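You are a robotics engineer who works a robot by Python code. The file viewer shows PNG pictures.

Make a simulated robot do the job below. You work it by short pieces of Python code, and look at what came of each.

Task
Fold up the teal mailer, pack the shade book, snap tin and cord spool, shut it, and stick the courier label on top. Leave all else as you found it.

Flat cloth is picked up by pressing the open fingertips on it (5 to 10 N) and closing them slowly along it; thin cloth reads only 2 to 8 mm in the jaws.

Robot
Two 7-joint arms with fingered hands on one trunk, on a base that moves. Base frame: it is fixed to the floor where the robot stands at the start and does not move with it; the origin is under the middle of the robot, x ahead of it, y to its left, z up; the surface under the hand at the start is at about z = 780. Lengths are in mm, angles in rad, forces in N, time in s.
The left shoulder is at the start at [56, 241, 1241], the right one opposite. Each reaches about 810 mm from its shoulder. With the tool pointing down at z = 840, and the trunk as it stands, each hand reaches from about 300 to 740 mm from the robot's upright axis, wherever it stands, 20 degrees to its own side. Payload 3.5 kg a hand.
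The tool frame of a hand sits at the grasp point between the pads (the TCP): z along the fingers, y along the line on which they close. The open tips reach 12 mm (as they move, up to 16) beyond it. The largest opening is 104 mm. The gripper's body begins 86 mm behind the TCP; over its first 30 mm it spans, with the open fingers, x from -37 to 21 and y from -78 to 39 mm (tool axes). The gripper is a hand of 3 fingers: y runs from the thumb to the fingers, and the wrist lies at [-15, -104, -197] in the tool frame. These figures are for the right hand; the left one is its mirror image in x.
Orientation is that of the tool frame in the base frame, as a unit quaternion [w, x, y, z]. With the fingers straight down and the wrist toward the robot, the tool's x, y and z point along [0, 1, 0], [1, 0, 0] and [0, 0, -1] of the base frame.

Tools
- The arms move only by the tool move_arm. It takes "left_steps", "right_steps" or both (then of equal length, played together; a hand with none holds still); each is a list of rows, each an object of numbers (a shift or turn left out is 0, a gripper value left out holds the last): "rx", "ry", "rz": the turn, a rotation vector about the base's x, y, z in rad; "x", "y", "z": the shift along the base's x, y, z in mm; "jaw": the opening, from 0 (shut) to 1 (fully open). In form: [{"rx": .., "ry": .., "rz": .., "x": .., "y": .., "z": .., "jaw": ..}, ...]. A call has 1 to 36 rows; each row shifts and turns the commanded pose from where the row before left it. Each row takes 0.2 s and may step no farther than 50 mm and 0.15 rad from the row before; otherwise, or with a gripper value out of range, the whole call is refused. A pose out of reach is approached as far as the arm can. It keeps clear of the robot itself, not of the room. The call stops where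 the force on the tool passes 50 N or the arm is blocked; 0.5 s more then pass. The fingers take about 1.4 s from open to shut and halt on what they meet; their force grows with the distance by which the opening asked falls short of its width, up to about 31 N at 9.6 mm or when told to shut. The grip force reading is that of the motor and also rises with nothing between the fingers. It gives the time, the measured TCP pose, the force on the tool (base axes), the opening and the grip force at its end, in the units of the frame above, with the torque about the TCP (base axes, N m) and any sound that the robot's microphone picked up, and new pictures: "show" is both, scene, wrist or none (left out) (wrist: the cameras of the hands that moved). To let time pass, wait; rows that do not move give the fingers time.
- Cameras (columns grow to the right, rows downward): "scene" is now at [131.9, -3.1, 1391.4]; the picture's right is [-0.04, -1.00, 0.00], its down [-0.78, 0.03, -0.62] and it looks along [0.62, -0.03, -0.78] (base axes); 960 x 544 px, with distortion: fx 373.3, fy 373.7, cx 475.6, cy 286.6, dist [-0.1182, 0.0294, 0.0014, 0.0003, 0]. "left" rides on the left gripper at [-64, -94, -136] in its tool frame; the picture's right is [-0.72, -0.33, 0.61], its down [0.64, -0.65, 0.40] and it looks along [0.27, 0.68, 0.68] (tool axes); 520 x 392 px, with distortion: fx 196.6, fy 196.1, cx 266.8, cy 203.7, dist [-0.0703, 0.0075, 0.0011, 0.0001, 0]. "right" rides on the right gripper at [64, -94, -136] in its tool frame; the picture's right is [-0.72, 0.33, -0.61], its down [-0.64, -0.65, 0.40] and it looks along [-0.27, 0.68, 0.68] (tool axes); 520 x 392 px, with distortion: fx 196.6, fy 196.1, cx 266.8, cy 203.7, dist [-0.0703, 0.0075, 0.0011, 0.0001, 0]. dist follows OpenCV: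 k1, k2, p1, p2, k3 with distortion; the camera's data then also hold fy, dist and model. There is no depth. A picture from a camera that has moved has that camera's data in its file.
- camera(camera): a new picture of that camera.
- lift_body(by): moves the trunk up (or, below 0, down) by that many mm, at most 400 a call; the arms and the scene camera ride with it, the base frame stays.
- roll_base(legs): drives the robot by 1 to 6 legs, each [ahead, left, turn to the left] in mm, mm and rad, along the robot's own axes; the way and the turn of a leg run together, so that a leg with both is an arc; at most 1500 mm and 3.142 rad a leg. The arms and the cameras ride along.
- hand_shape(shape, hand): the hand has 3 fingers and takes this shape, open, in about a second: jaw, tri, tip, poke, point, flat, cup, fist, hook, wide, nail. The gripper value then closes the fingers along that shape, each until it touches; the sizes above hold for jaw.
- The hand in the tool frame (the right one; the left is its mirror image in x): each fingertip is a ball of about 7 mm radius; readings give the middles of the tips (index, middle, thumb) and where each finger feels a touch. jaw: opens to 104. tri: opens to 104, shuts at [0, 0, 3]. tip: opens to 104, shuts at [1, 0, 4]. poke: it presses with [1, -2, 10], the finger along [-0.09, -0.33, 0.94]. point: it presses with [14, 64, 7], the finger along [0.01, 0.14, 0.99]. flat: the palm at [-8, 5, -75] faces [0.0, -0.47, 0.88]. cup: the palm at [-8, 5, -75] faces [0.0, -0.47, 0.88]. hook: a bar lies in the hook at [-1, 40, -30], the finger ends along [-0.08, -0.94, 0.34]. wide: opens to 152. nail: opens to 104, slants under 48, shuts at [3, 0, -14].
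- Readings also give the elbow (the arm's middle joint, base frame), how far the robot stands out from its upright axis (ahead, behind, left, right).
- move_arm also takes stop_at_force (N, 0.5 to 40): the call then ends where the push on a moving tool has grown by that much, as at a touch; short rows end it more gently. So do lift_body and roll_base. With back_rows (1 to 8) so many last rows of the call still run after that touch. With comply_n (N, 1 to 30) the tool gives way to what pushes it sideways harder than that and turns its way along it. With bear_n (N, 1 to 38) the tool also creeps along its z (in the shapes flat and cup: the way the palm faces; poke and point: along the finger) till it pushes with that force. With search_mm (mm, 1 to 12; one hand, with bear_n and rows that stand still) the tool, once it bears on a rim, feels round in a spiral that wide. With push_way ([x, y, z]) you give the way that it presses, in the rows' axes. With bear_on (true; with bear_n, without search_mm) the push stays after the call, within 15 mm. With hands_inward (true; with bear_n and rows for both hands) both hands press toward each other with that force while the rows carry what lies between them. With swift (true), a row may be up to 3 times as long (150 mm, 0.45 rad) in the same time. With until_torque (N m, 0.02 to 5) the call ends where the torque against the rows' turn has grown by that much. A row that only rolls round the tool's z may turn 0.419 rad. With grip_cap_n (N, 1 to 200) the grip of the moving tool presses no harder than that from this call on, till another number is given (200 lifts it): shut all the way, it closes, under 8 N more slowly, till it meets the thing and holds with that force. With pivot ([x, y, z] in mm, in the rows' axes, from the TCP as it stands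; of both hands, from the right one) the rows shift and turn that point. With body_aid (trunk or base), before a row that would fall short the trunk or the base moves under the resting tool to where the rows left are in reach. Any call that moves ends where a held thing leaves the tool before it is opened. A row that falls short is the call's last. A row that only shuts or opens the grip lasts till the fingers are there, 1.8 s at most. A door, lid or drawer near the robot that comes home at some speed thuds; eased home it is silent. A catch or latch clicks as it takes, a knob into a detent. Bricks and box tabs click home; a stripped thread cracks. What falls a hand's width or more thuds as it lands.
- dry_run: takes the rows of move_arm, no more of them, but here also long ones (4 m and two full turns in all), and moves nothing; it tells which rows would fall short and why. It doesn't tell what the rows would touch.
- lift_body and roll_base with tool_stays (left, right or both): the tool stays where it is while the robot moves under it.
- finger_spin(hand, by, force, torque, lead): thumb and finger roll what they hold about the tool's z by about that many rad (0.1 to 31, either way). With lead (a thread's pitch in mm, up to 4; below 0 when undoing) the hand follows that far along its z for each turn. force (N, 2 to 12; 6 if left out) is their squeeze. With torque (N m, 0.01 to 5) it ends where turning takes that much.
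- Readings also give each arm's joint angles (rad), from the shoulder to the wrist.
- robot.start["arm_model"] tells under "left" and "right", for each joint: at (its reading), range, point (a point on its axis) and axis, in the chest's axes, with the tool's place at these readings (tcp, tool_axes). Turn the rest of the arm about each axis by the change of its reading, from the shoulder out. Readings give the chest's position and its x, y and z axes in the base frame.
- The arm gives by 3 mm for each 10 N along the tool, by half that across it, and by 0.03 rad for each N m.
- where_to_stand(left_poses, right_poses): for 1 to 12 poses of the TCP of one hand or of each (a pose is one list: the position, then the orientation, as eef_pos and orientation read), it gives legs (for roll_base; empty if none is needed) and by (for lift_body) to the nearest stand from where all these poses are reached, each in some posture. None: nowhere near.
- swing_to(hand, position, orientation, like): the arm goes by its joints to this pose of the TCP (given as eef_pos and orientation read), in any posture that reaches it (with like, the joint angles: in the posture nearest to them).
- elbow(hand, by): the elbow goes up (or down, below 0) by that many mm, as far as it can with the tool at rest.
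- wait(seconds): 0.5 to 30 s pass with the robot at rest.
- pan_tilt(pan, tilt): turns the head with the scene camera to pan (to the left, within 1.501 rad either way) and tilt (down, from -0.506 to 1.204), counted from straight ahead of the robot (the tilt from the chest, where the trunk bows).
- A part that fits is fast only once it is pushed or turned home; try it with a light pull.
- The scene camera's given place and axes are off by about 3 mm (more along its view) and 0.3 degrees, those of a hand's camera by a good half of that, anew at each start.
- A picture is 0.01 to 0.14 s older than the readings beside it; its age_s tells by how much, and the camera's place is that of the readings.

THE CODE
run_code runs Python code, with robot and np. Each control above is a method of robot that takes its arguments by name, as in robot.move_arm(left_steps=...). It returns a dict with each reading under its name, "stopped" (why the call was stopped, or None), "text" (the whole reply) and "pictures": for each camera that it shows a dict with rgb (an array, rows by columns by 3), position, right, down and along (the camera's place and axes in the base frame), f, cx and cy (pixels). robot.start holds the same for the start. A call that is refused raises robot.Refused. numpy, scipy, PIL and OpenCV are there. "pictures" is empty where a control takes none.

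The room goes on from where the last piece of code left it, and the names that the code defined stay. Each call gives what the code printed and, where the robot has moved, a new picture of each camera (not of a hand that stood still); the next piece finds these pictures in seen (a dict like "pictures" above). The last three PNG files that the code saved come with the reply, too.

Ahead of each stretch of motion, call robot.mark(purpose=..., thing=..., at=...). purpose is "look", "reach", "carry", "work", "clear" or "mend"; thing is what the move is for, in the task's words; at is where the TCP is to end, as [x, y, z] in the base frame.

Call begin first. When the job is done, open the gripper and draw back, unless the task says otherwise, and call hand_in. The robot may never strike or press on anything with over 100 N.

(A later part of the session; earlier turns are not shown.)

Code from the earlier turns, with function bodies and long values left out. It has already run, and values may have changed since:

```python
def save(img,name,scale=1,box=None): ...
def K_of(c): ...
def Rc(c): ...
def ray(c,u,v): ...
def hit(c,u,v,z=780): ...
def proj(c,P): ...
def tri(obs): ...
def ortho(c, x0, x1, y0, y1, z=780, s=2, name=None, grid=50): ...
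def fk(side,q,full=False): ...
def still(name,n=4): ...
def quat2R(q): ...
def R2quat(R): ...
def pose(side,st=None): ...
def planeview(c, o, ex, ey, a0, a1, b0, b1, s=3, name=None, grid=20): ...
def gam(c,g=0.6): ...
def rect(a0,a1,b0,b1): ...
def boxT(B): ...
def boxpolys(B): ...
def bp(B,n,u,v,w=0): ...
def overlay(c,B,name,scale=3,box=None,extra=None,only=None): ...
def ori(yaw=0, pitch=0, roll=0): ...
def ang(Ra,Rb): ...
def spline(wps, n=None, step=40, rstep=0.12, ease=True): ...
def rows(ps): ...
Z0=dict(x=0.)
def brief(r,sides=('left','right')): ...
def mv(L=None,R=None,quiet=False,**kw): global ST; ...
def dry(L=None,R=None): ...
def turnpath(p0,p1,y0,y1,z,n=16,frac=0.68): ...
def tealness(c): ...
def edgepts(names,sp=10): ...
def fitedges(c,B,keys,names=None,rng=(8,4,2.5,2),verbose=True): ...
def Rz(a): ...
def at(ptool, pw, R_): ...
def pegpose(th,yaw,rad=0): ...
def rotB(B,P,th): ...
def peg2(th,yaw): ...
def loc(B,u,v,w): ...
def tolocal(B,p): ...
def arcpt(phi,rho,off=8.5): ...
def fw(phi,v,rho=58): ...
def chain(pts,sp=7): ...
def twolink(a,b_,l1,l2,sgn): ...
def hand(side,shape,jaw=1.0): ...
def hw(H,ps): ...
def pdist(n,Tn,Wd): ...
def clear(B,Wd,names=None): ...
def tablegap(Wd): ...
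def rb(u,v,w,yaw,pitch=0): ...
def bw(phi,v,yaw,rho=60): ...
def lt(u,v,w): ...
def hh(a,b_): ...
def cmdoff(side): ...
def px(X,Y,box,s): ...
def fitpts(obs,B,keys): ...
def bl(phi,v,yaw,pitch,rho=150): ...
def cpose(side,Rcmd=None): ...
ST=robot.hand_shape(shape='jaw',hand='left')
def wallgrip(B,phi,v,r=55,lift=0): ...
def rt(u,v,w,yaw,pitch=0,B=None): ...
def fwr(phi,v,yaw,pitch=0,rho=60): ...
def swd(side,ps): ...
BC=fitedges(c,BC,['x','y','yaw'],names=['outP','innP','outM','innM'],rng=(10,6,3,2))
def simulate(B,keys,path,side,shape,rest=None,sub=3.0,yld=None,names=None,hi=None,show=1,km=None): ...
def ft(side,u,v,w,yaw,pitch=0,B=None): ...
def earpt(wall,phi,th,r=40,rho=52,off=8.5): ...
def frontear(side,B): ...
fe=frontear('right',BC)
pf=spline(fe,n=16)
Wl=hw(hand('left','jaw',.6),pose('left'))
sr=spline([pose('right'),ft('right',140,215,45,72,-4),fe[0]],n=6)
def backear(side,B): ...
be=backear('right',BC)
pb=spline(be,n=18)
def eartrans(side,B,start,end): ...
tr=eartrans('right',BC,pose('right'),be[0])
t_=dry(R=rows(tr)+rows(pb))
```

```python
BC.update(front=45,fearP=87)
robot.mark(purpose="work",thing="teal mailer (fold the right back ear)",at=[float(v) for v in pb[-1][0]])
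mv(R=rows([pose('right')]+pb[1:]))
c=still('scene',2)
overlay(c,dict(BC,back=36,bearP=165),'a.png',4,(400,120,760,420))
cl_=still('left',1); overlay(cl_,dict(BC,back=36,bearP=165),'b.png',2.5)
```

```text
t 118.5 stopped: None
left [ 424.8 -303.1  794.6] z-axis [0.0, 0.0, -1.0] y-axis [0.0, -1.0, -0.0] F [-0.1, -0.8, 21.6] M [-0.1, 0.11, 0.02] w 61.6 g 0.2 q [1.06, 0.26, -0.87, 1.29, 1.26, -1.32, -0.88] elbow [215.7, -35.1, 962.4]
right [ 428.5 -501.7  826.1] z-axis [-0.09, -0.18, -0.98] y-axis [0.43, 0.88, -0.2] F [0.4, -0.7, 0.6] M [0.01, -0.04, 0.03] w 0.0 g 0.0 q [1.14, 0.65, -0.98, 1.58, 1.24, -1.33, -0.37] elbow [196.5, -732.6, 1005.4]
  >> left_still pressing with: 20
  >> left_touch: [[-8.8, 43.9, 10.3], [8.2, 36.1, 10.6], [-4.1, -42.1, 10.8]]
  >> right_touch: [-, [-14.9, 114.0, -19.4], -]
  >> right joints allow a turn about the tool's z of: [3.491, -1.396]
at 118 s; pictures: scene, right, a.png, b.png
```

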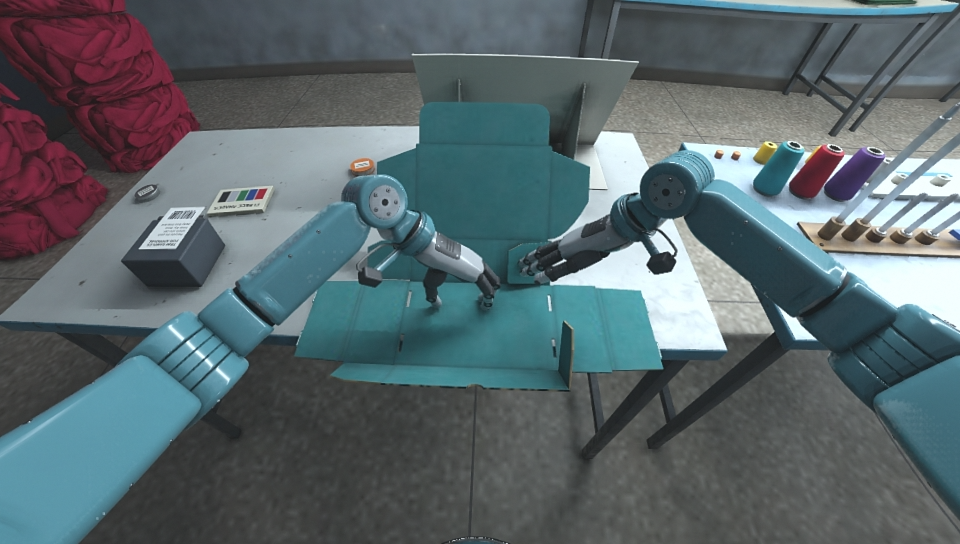

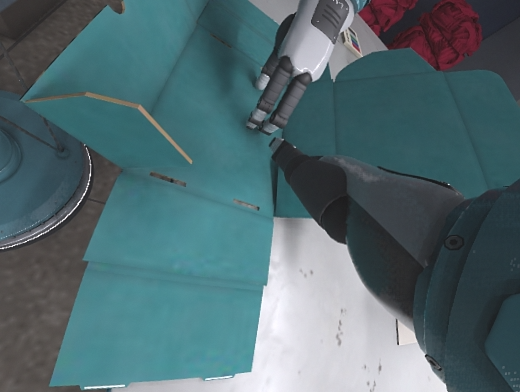

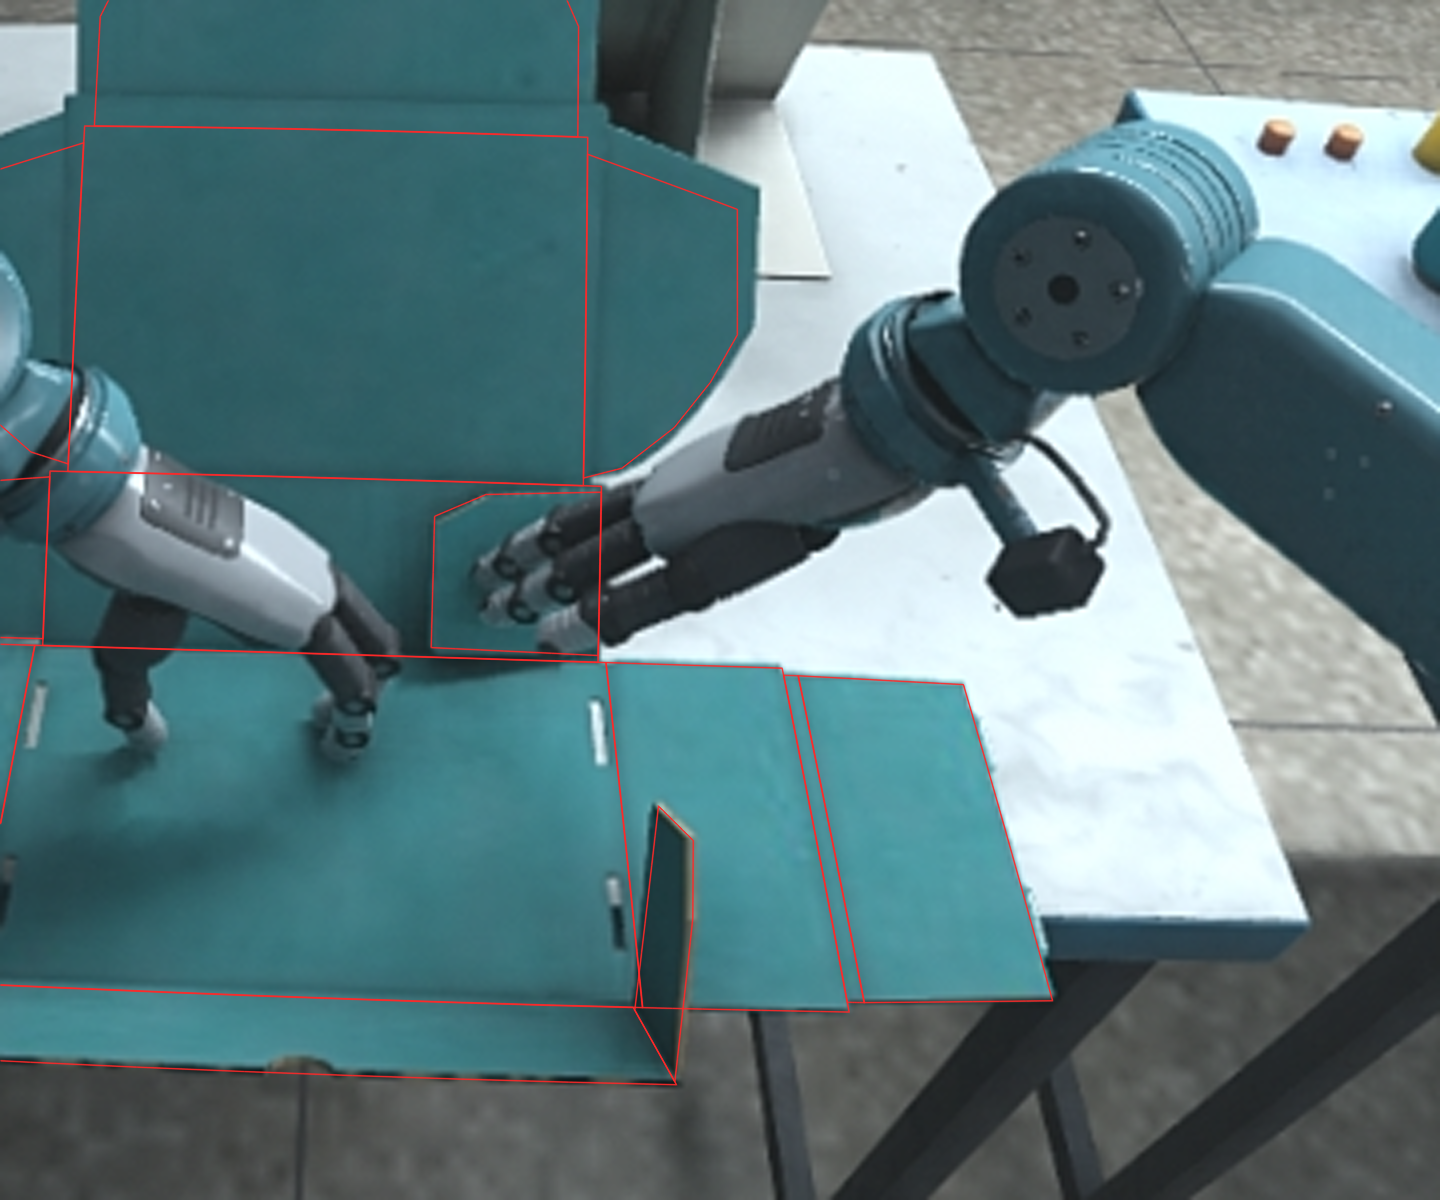

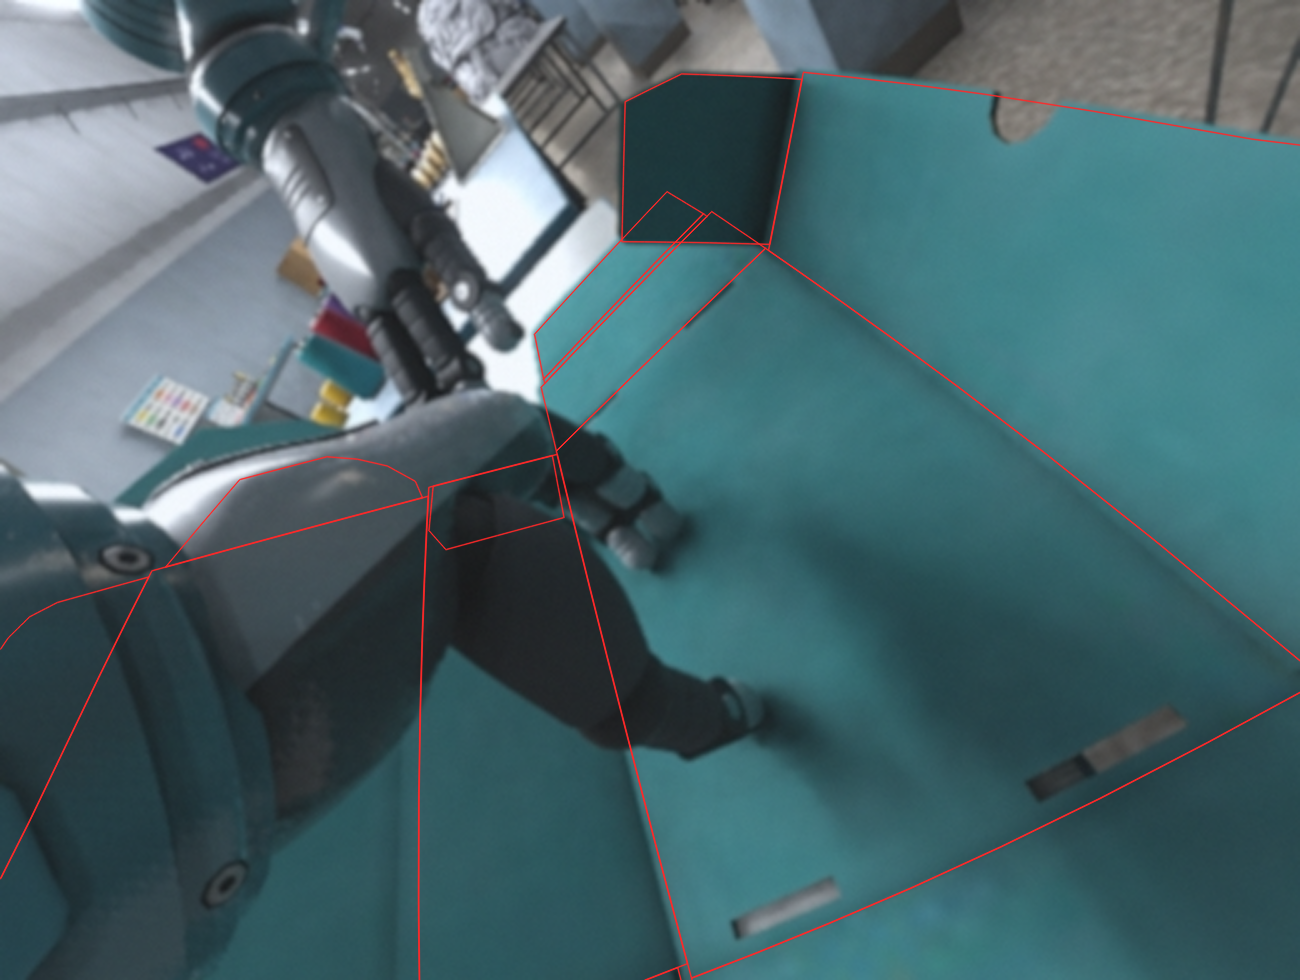

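```python
BC.update(back=48,bearP=83,fearP=87)
def sidelift(side,B,u=58):
    A=lambda phi,rho=142,uu=u: ft(side,uu,125.5+arcpt(phi,rho)[0],arcpt(phi,rho)[1],88,0,B)
    ent=ft(side,u+2,303,-19,88,0,B)
    up=[ent,ft(side,u,272,-15,88,0,B),A(6),A(20),A(40),A(60,uu=u-6),A(80,uu=u-14),A(96,uu=u-20)]
    dn=[A(96,uu=u-20),A(75,uu=u-20),A(55,uu=u-20),A(36,rho=146,uu=u-20)]
    return ent,up,dn
def toside(side,B,start,ent):
    return spline([start,ft(side,-58,92,76,68,-10,B),ft(side,-25,128,108,76,-6,B),ft(side,20,220,90,84,0,B),ft(side,58,305,25,88,0,B),ent],n=13)
ent,up,dn=sidelift('right',BC)
tr=toside('right',BC,pose('right'),ent)
print([round(min(clear(BC,hw(hand('right','flat'),q),['back','bearP','dustP','fearP','innP','lid']).values())) for q in tr],[round(tablegap(hw(hand('right','flat'),q))) for q in tr])
pu=spline(up,n=15); pd=spline(dn,n=7)
print([round(tablegap(hw(hand('right','flat'),q))) for q in pu],[swd('right',q) for q in pu])
t_=dry(R=rows(tr)+rows(pu)+rows(pd))
if 'every row' in t_:
    robot.mark(purpose="reach",thing="teal mailer (right side wall)",at=[float(v) for v in ent[0]])
    mv(R=rows(tr),quiet=True)
    robot.mark(purpose="work",thing="teal mailer (raise the right side wall)",at=[float(v) for v in pu[-1][0]])
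    mv(R=rows(pu)+[Z0]*2)
    c=still('scene',2)
    overlay(c,dict(BC,outP=96),'a.png',4,(400,120,760,420))
    cl_=still('left',1); overlay(cl_,dict(BC,outP=96),'b.png',2.5)
```

```text
[-11, -8, 6, 19, 31, 47, 68, 84, 73, 57, 40, 25, 12, 18] [36, 47, 67, 89, 103, 102, 96, 87, 76, 61, 44, 27, 14, 12]
[12, 11, 10, 14, 25, 41, 58, 75, 90, 104, 115, 124, 131, 135, 136, 137] [478, 472, 462, 453, 444, 436, 427, 417, 409, 401, 396, 390, 386, 383, 381, 380]
DRY: every row is in reach
right fingertips at the last pose, as now bent (base frame): [[321.0, -588.0, 863.0], [343.0, -577.0, 861.0], [291.0, -624.0, 888.0]]
t 125.3 stopped: None
left [ 424.8 -303.2  794.6] z-axis [0.0, 0.0, -1.0] y-axis [0.0, -1.0, -0.0] F [-0.2, 0.1, 21.0] M [-0.04, 0.1, 0.02] w 61.6 g 0.5 q [1.06, 0.26, -0.87, 1.29, 1.26, -1.32, -0.87] elbow [218.0, -31.9, 959.2]
right [ 331.7 -553.7  905.3] z-axis [0.0, -0.0, -1.0] y-axis [0.04, 1.0, -0.0] F [0.5, -0.8, -0.3] M [0.0, 0.03, -0.03] w 0.0 g 0.0 q [1.03, 1.02, -0.76, 1.93, 1.74, -1.38, -0.8] elbow [123.7, -815.7, 1036.4]
  >> left_mean force: [0.14, -0.11, 20.91]
  >> left_still pressing with: 20
  >> left_touch: [[-8.8, 44.4, 10.6], [9.3, 36.4, 11.7], [-4.1, -43.1, 10.8]]
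  >> right_mean force: [0.03, -1.02, 0.08]
  >> right_touch: [-, [-7.2, 115.6, -20.2], -]
  >> right joints allow a turn about the tool's z of: [3.142, -2.618]
at 125 s; pictures: scene, right, a.png, b.png
```

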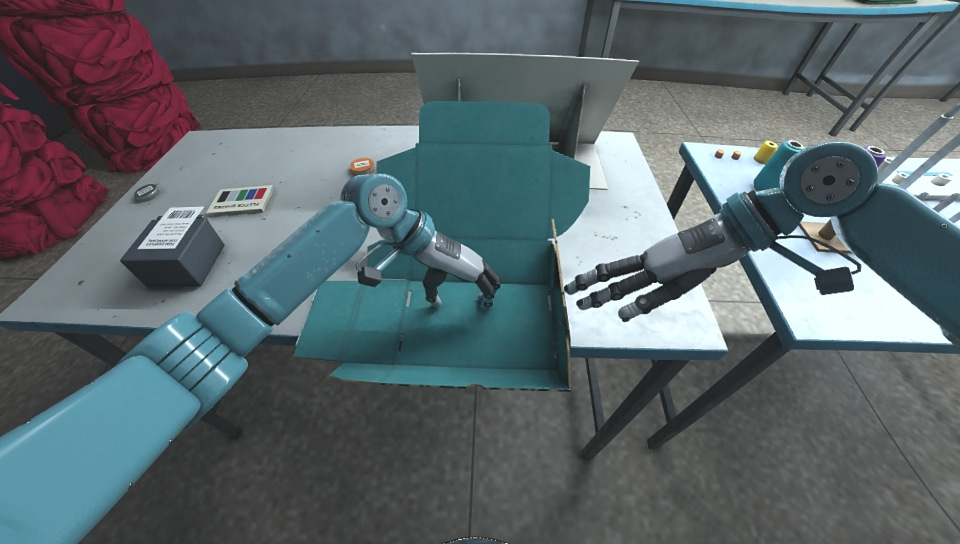

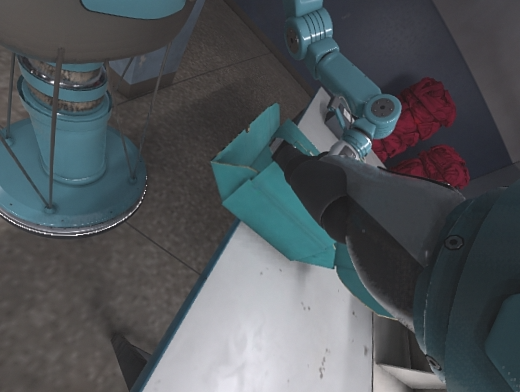

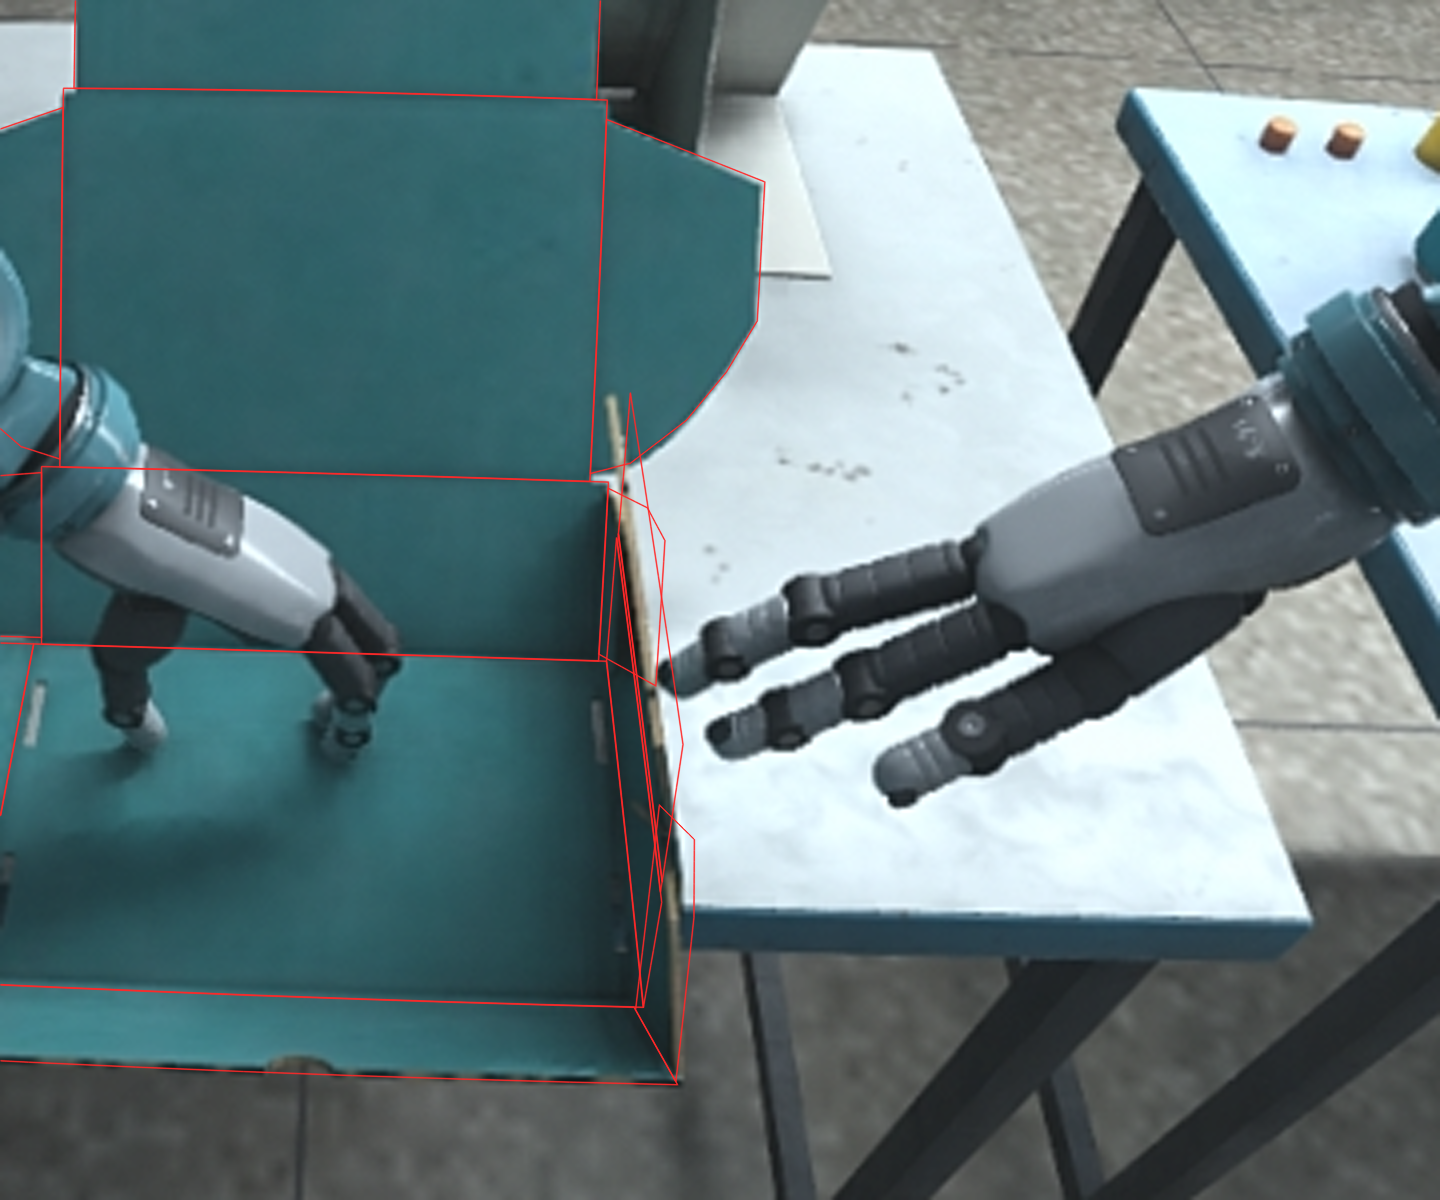

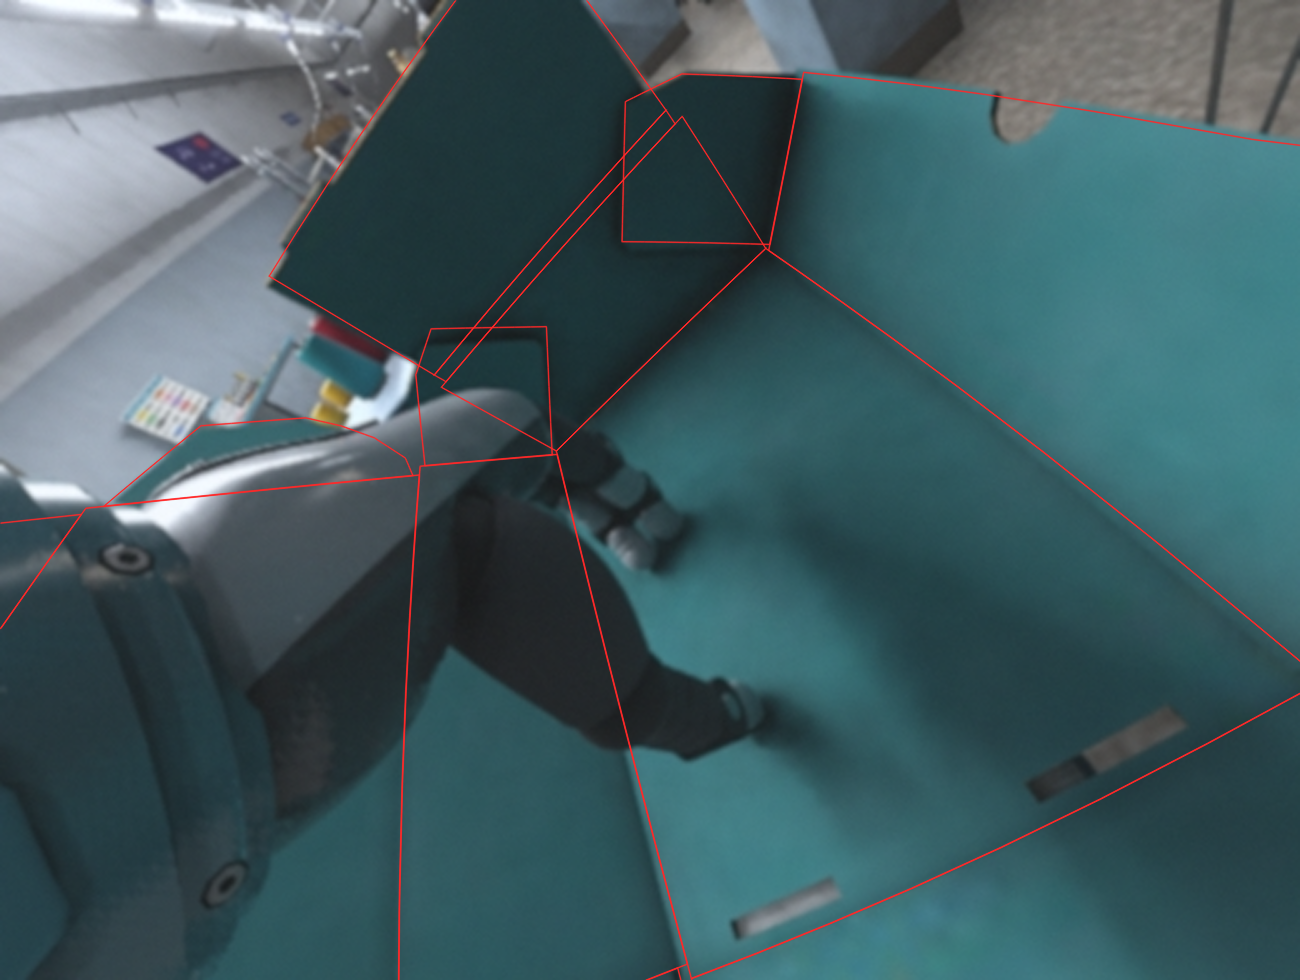

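```python
robot.mark(purpose="clear",thing="teal mailer (right side wall)",at=[float(v) for v in pd[-1][0]])
mv(R=rows(pd),quiet=True)
c=still('scene',1); cl_=still('left',1)
b=fitedges(cl_,dict(BC,outP=45),['outP'],names=['innP'],rng=(14,8,4))
overlay(cl_,b,'b.png',2.5); overlay(c,b,'a.png',4,(400,120,760,420))
brief(ST)
```

```text
fit {'outP': 45.9} n 5 of 29 med 0.97
t 127.3 stopped: None
left [ 424.8 -303.1  794.6] z-axis [0.0, 0.0, -1.0] y-axis [0.0, -1.0, -0.0] F [-0.3, -0.9, 20.9] M [-0.06, 0.1, -0.03] w 61.6 g 0.5 q [1.06, 0.26, -0.87, 1.29, 1.26, -1.32, -0.87] elbow [218.0, -31.9, 959.2]
right [ 329.3 -682.5  839.8] z-axis [0.01, -0.0, -1.0] y-axis [0.04, 1.0, -0.0] F [-1.1, -0.1, 0.2] M [-0.02, -0.03, 0.04] w 0.0 g 0.2 q [0.8, 1.21, -0.68, 1.66, 1.89, -1.35, -1.3] elbow [66.6, -848.1, 1049.5]
  >> left_still pressing with: 20
  >> left_touch: [[-9.1, 45.0, 11.7], [7.9, 35.3, 10.6], [-4.3, -43.2, 10.6]]
  >> right joints allow a turn about the tool's z of: [3.491, -2.269]
at 127 s; pictures: scene, right, b.png, a.png
```

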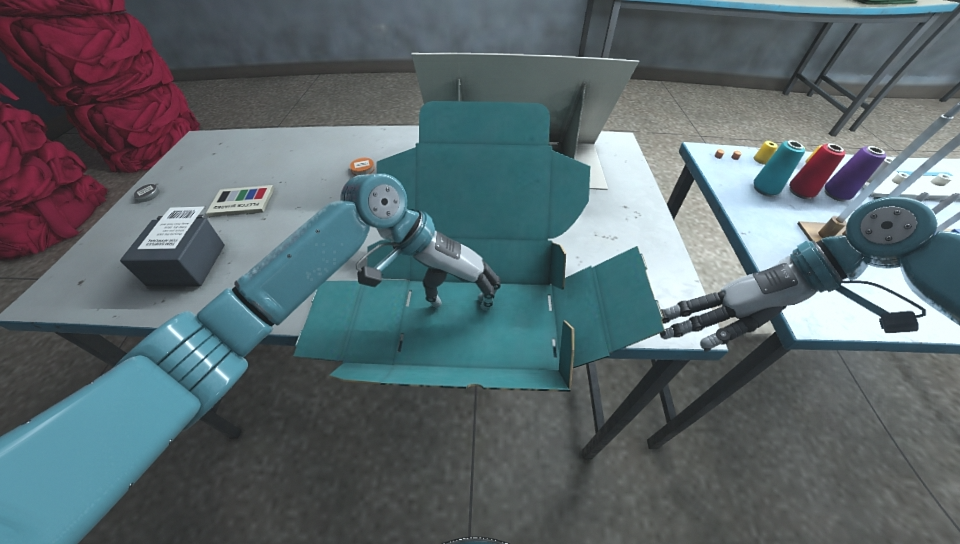

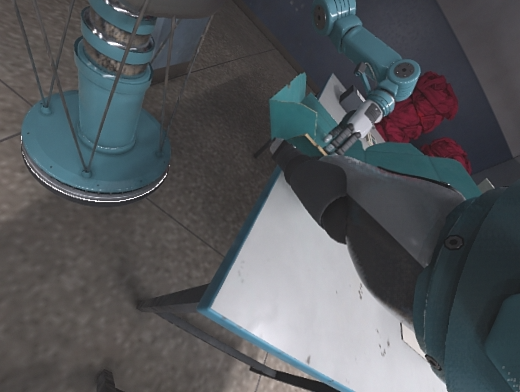

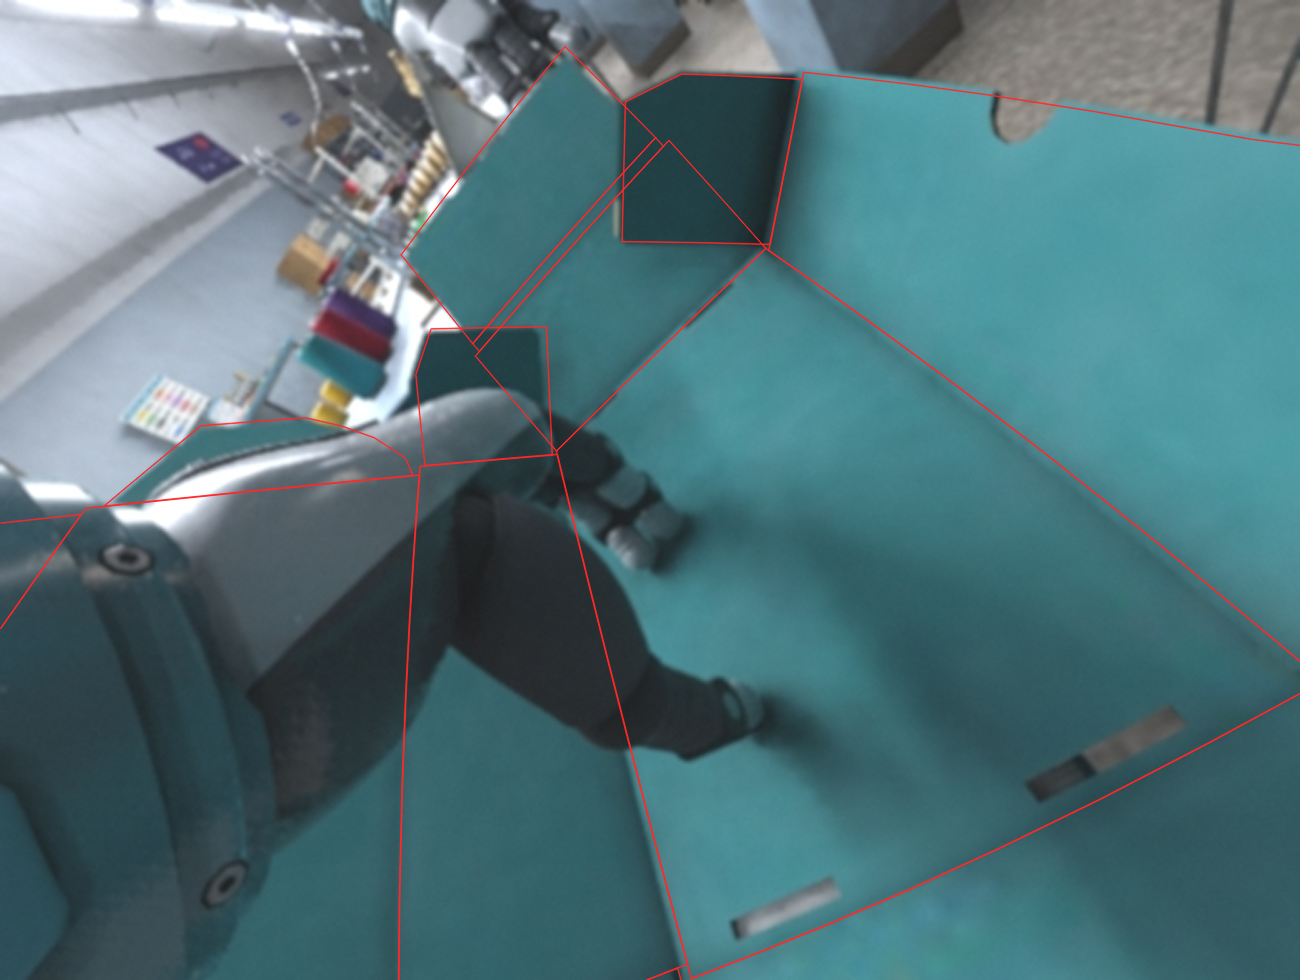

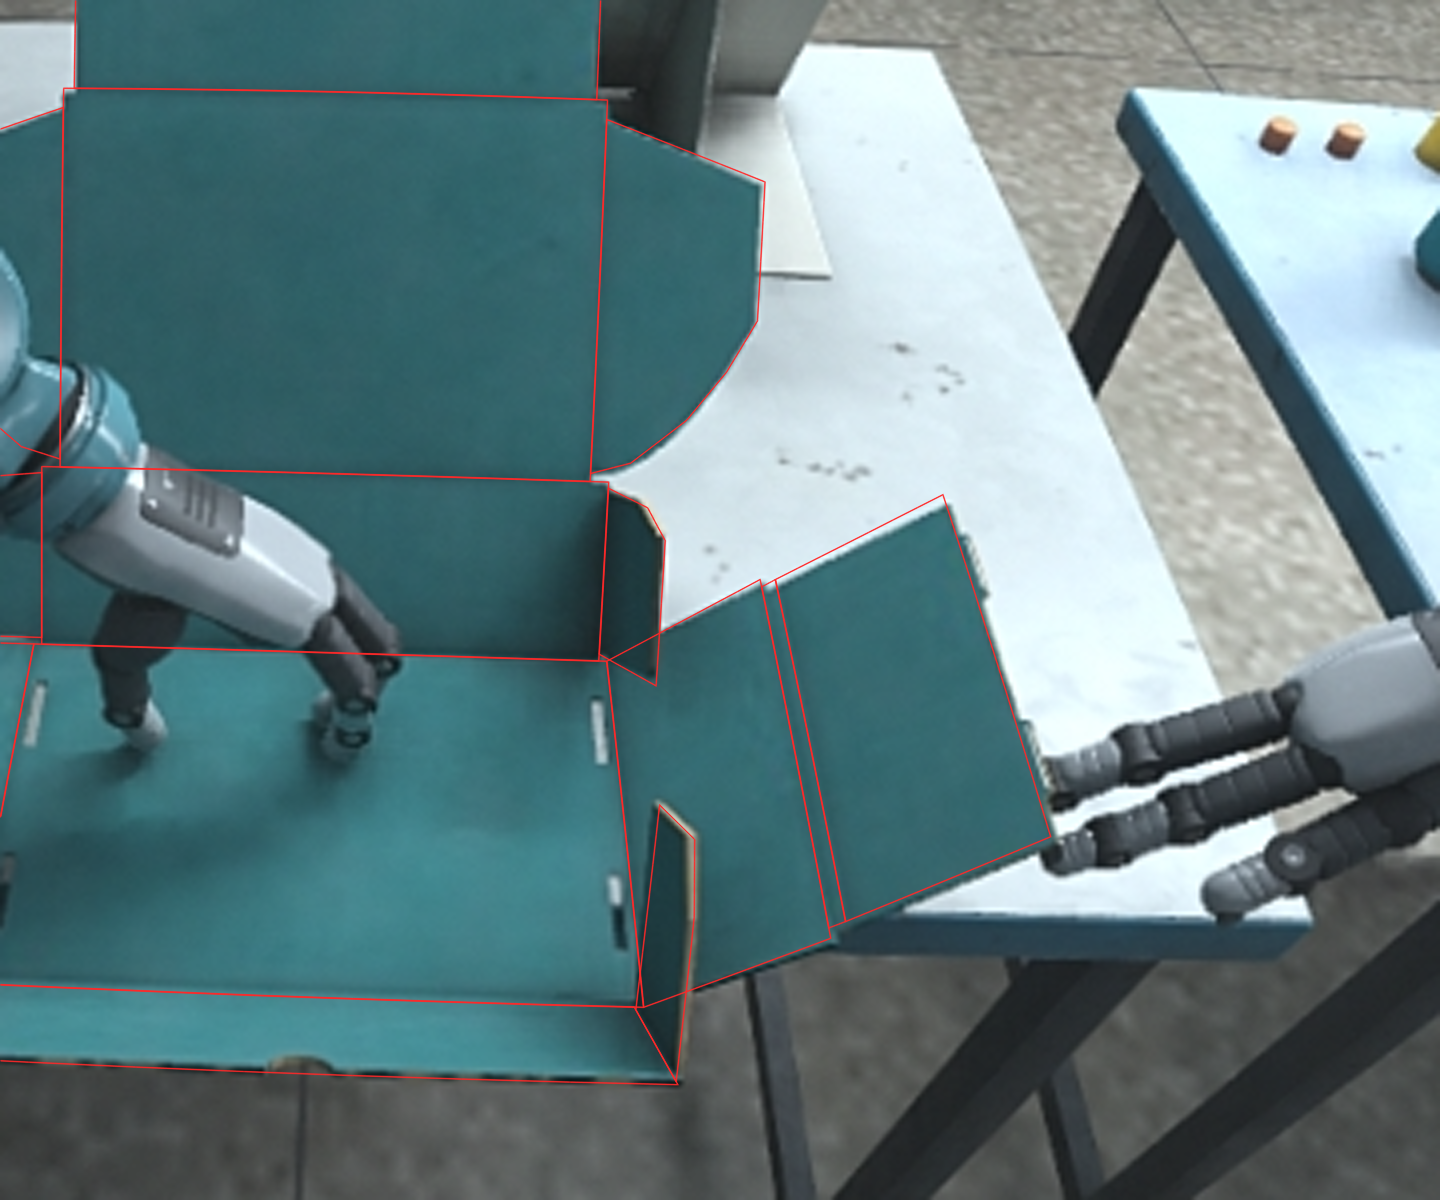

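```python
BC.update(outP=43)
holdR=(loc(BC,-30,28,16.5),ori(88,-0.5))
preR=(loc(BC,-30,40,120),ori(88,-0.5))
sr=spline([pose('right'),ft('right',36,266,95,88),ft('right',25,250,150,88),ft('right',-10,100,165,88),preR],n=13)
feL=frontear('left',BC)
stage=ft('left',140,222,40,74,-2)
p,R_=pose('left')
sl=spline([cpose('left',ori(-90,-0.5)),(p+[0,0,25],ori(-90,0)),(p+[-40,120,75],ori(-86,0)),(stage[0]+[0,-10,70],ori(-77,-1)),stage],n=13)
print([round(min(clear(BC,hw(hand('right','flat'),q)).values())) for q in sr])
print([round(min(clear(BC,hw(hand('left','jaw',.6),q)).values())) for q in sl],[swd('left',q) for q in sl])
print([hh(hw(hand('left','jaw',.6),a),hw(hand('right','flat'),b_)) for a,b_ in zip(sl,sr)])
dnR=spline([(*preR,1.0),(holdR[0]+[0,-3,50],holdR[1],0.6),(*holdR,0.6)],n=5)
print([round(min(clear(BC,hw(hand('right','jaw',q[2]),q),['fearP','bearP','innP','back','lid']).values())) for q in dnR],min(clear(BC,hw(hand('right','jaw',1),preR)).values()))
t_=dry(L=rows(sl),R=rows(sr)+rows(dnR))
if 'every row' in t_:
    robot.mark(purpose="reach",thing="teal mailer (hold the base; left front ear)",at=[float(v) for v in holdR[0]])
    mv(L=rows(sl),R=rows(sr),quiet=True)
    ST=robot.hand_shape(shape='jaw',hand='right')
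    ST=robot.hand_shape(shape='flat',hand='left')
    dnR=spline([(*pose('right'),1.0),(holdR[0]+[0,-3,50],holdR[1],0.6),(*holdR,0.6)],n=6)
    mv(R=rows(dnR),quiet=True)
    mv(R=[Z0]*5,bear_n=20,bear_on=True)
    c=still('scene',2)
    BC=fitedges(c,BC,['x','y','yaw'],names=['outM','innM','fearM'],rng=(5,3,2))
    overlay(c,BC,'a.png',3,(230,60,730,480))
```

```text
[18, 21, 16, 34, 41, 54, 73, 81, 89, 96, 104, 110, 119, 115]
[-8, 11, 38, 57, 70, 75, 77, 56, 42, 59, 81, 91, 72, 64] [500, 495, 484, 463, 439, 419, 393, 362, 333, 311, 300, 300, 312, 320]
[222, 234, 239, 257, 275, 278, 273, 275, 286, 298, 302, 289, 276, 271]
[43, 43, 48, 51, 40, 34] 43.4
DRY: every row is in reach
left fingertips at the last pose, as now bent (base frame): [[224.0, -47.0, 800.0], [239.0, -38.0, 801.0], [207.0, 31.0, 804.0]]
right fingertips at the last pose, as now bent (base frame): [[411.0, -267.0, 820.0], [433.0, -255.0, 818.0], [381.0, -302.0, 847.0]]
Traceback (most recent call last):
  File "code56", line 18, in <module>
    mv(L=rows(sl),R=rows(sr),quiet=True)
    ~~^^^^^^^^^^^^^^^^^^^^^^^^^^^^^^^^^^
  File "code8", line 49, in mv
    ST=robot.move_arm(**a,**kw); LOG.append(ST['text'])
Refused: row 4 steps farther than a row can; nothing moved
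at 127 s; pictures: scene
```

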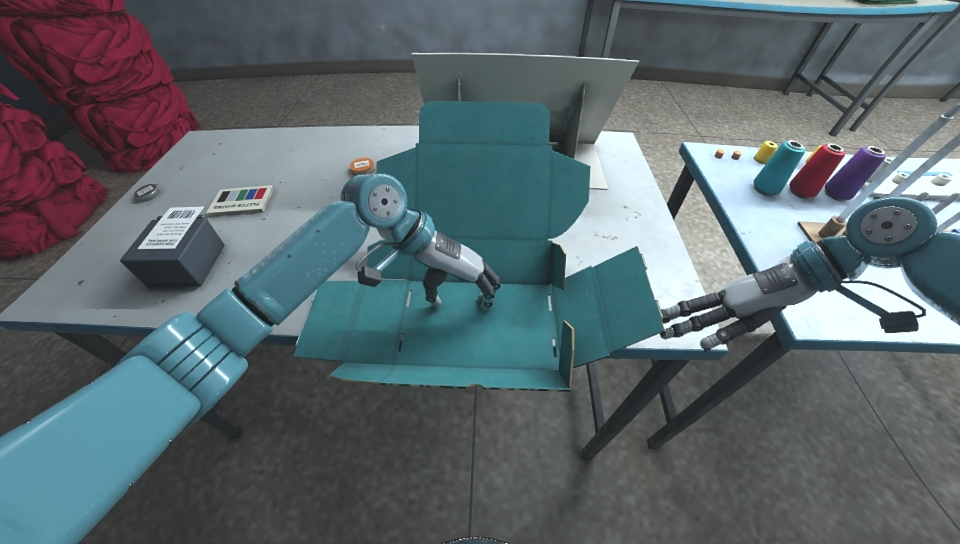

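```python
_spl=spline
def okrows(ps): return all(np.linalg.norm(np.array(b_[0])-a[0])<=49 and ang(a[1],b_[1])<=0.147 for a,b_ in zip(ps[:-1],ps[1:]))
def spline(wps,n=None,**k):
    ps=_spl(wps,n,**k)
    while not okrows(ps): ps=_spl(wps,len(ps),**k)
    return ps
def both(wl,wr,n=None):
    m=max(len(spline(wl,n)),len(spline(wr,n)))-1
    return spline(wl,m),spline(wr,m)
wr=[pose('right'),ft('right',36,266,95,88),ft('right',25,250,150,88),ft('right',-10,100,165,88),preR]
wl=[cpose('left',ori(-90,-0.5)),(p+[0,0,25],ori(-90,0)),(p+[-40,120,75],ori(-86,0)),(stage[0]+[0,-10,70],ori(-77,-1)),stage]
sl,sr=both(wl,wr,14)
robot.mark(purpose="reach",thing="teal mailer (hold the base; left front ear)",at=[float(v) for v in holdR[0]])
mv(L=rows(sl),R=rows(sr),quiet=True)
ST=robot.hand_shape(shape='jaw',hand='right')
dnR=spline([(*pose('right'),1.0),(holdR[0]+[0,-3,50],holdR[1],0.6),(*holdR,0.6)],n=6)
mv(R=rows(dnR),quiet=True)
mv(R=[Z0]*5,bear_n=20,bear_on=True)
ST=robot.hand_shape(shape='flat',hand='left')
c=still('scene',2)
BC=fitedges(c,BC,['x','y','yaw'],names=['outM','innM','fearM'],rng=(5,3,2))
overlay(c,BC,'a.png',3,(230,60,730,480))
```

```text
t 135.3 stopped: None
left [216.7  -6.1 806.3] z-axis [-0.01, 0.04, -1.0] y-axis [0.28, -0.96, -0.04] F [-0.7, -0.3, 0.3] M [0.0, -0.01, 0.05] w 62.0 g 0.1 q [0.11, 1.68, -0.51, 2.18, 1.93, -0.62, -1.08] elbow [3.2, 213.0, 1156.7]
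right [ 418.4 -359.2  794.2] z-axis [0.0, 0.0, -1.0] y-axis [0.03, 1.0, 0.0] F [-2.8, -3.9, 20.9] M [0.37, 0.08, 0.12] w 62.0 g 0.0 q [1.13, 0.35, -1.05, 1.35, 1.38, -1.19, -0.79] elbow [225.3, -647.3, 979.1]
  >> left_mean force: [0.14, 0.11, -0.29]
  >> right_mean force: [-1.75, -2.04, 14.46]
  >> right_still pressing with: 20
  >> right_touch: [[9.8, 38.7, 11.9], [-8.9, 36.9, 12.2], [5.0, -44.5, 10.2]]
  >> right joints allow a turn about the tool's z of: [2.443, -0.873]
fit {'x': 392.8, 'y': -331.6, 'yaw': 178.7} n 32 of 41 med 0.26
at 136 s; pictures: scene, right, left, a.png
```

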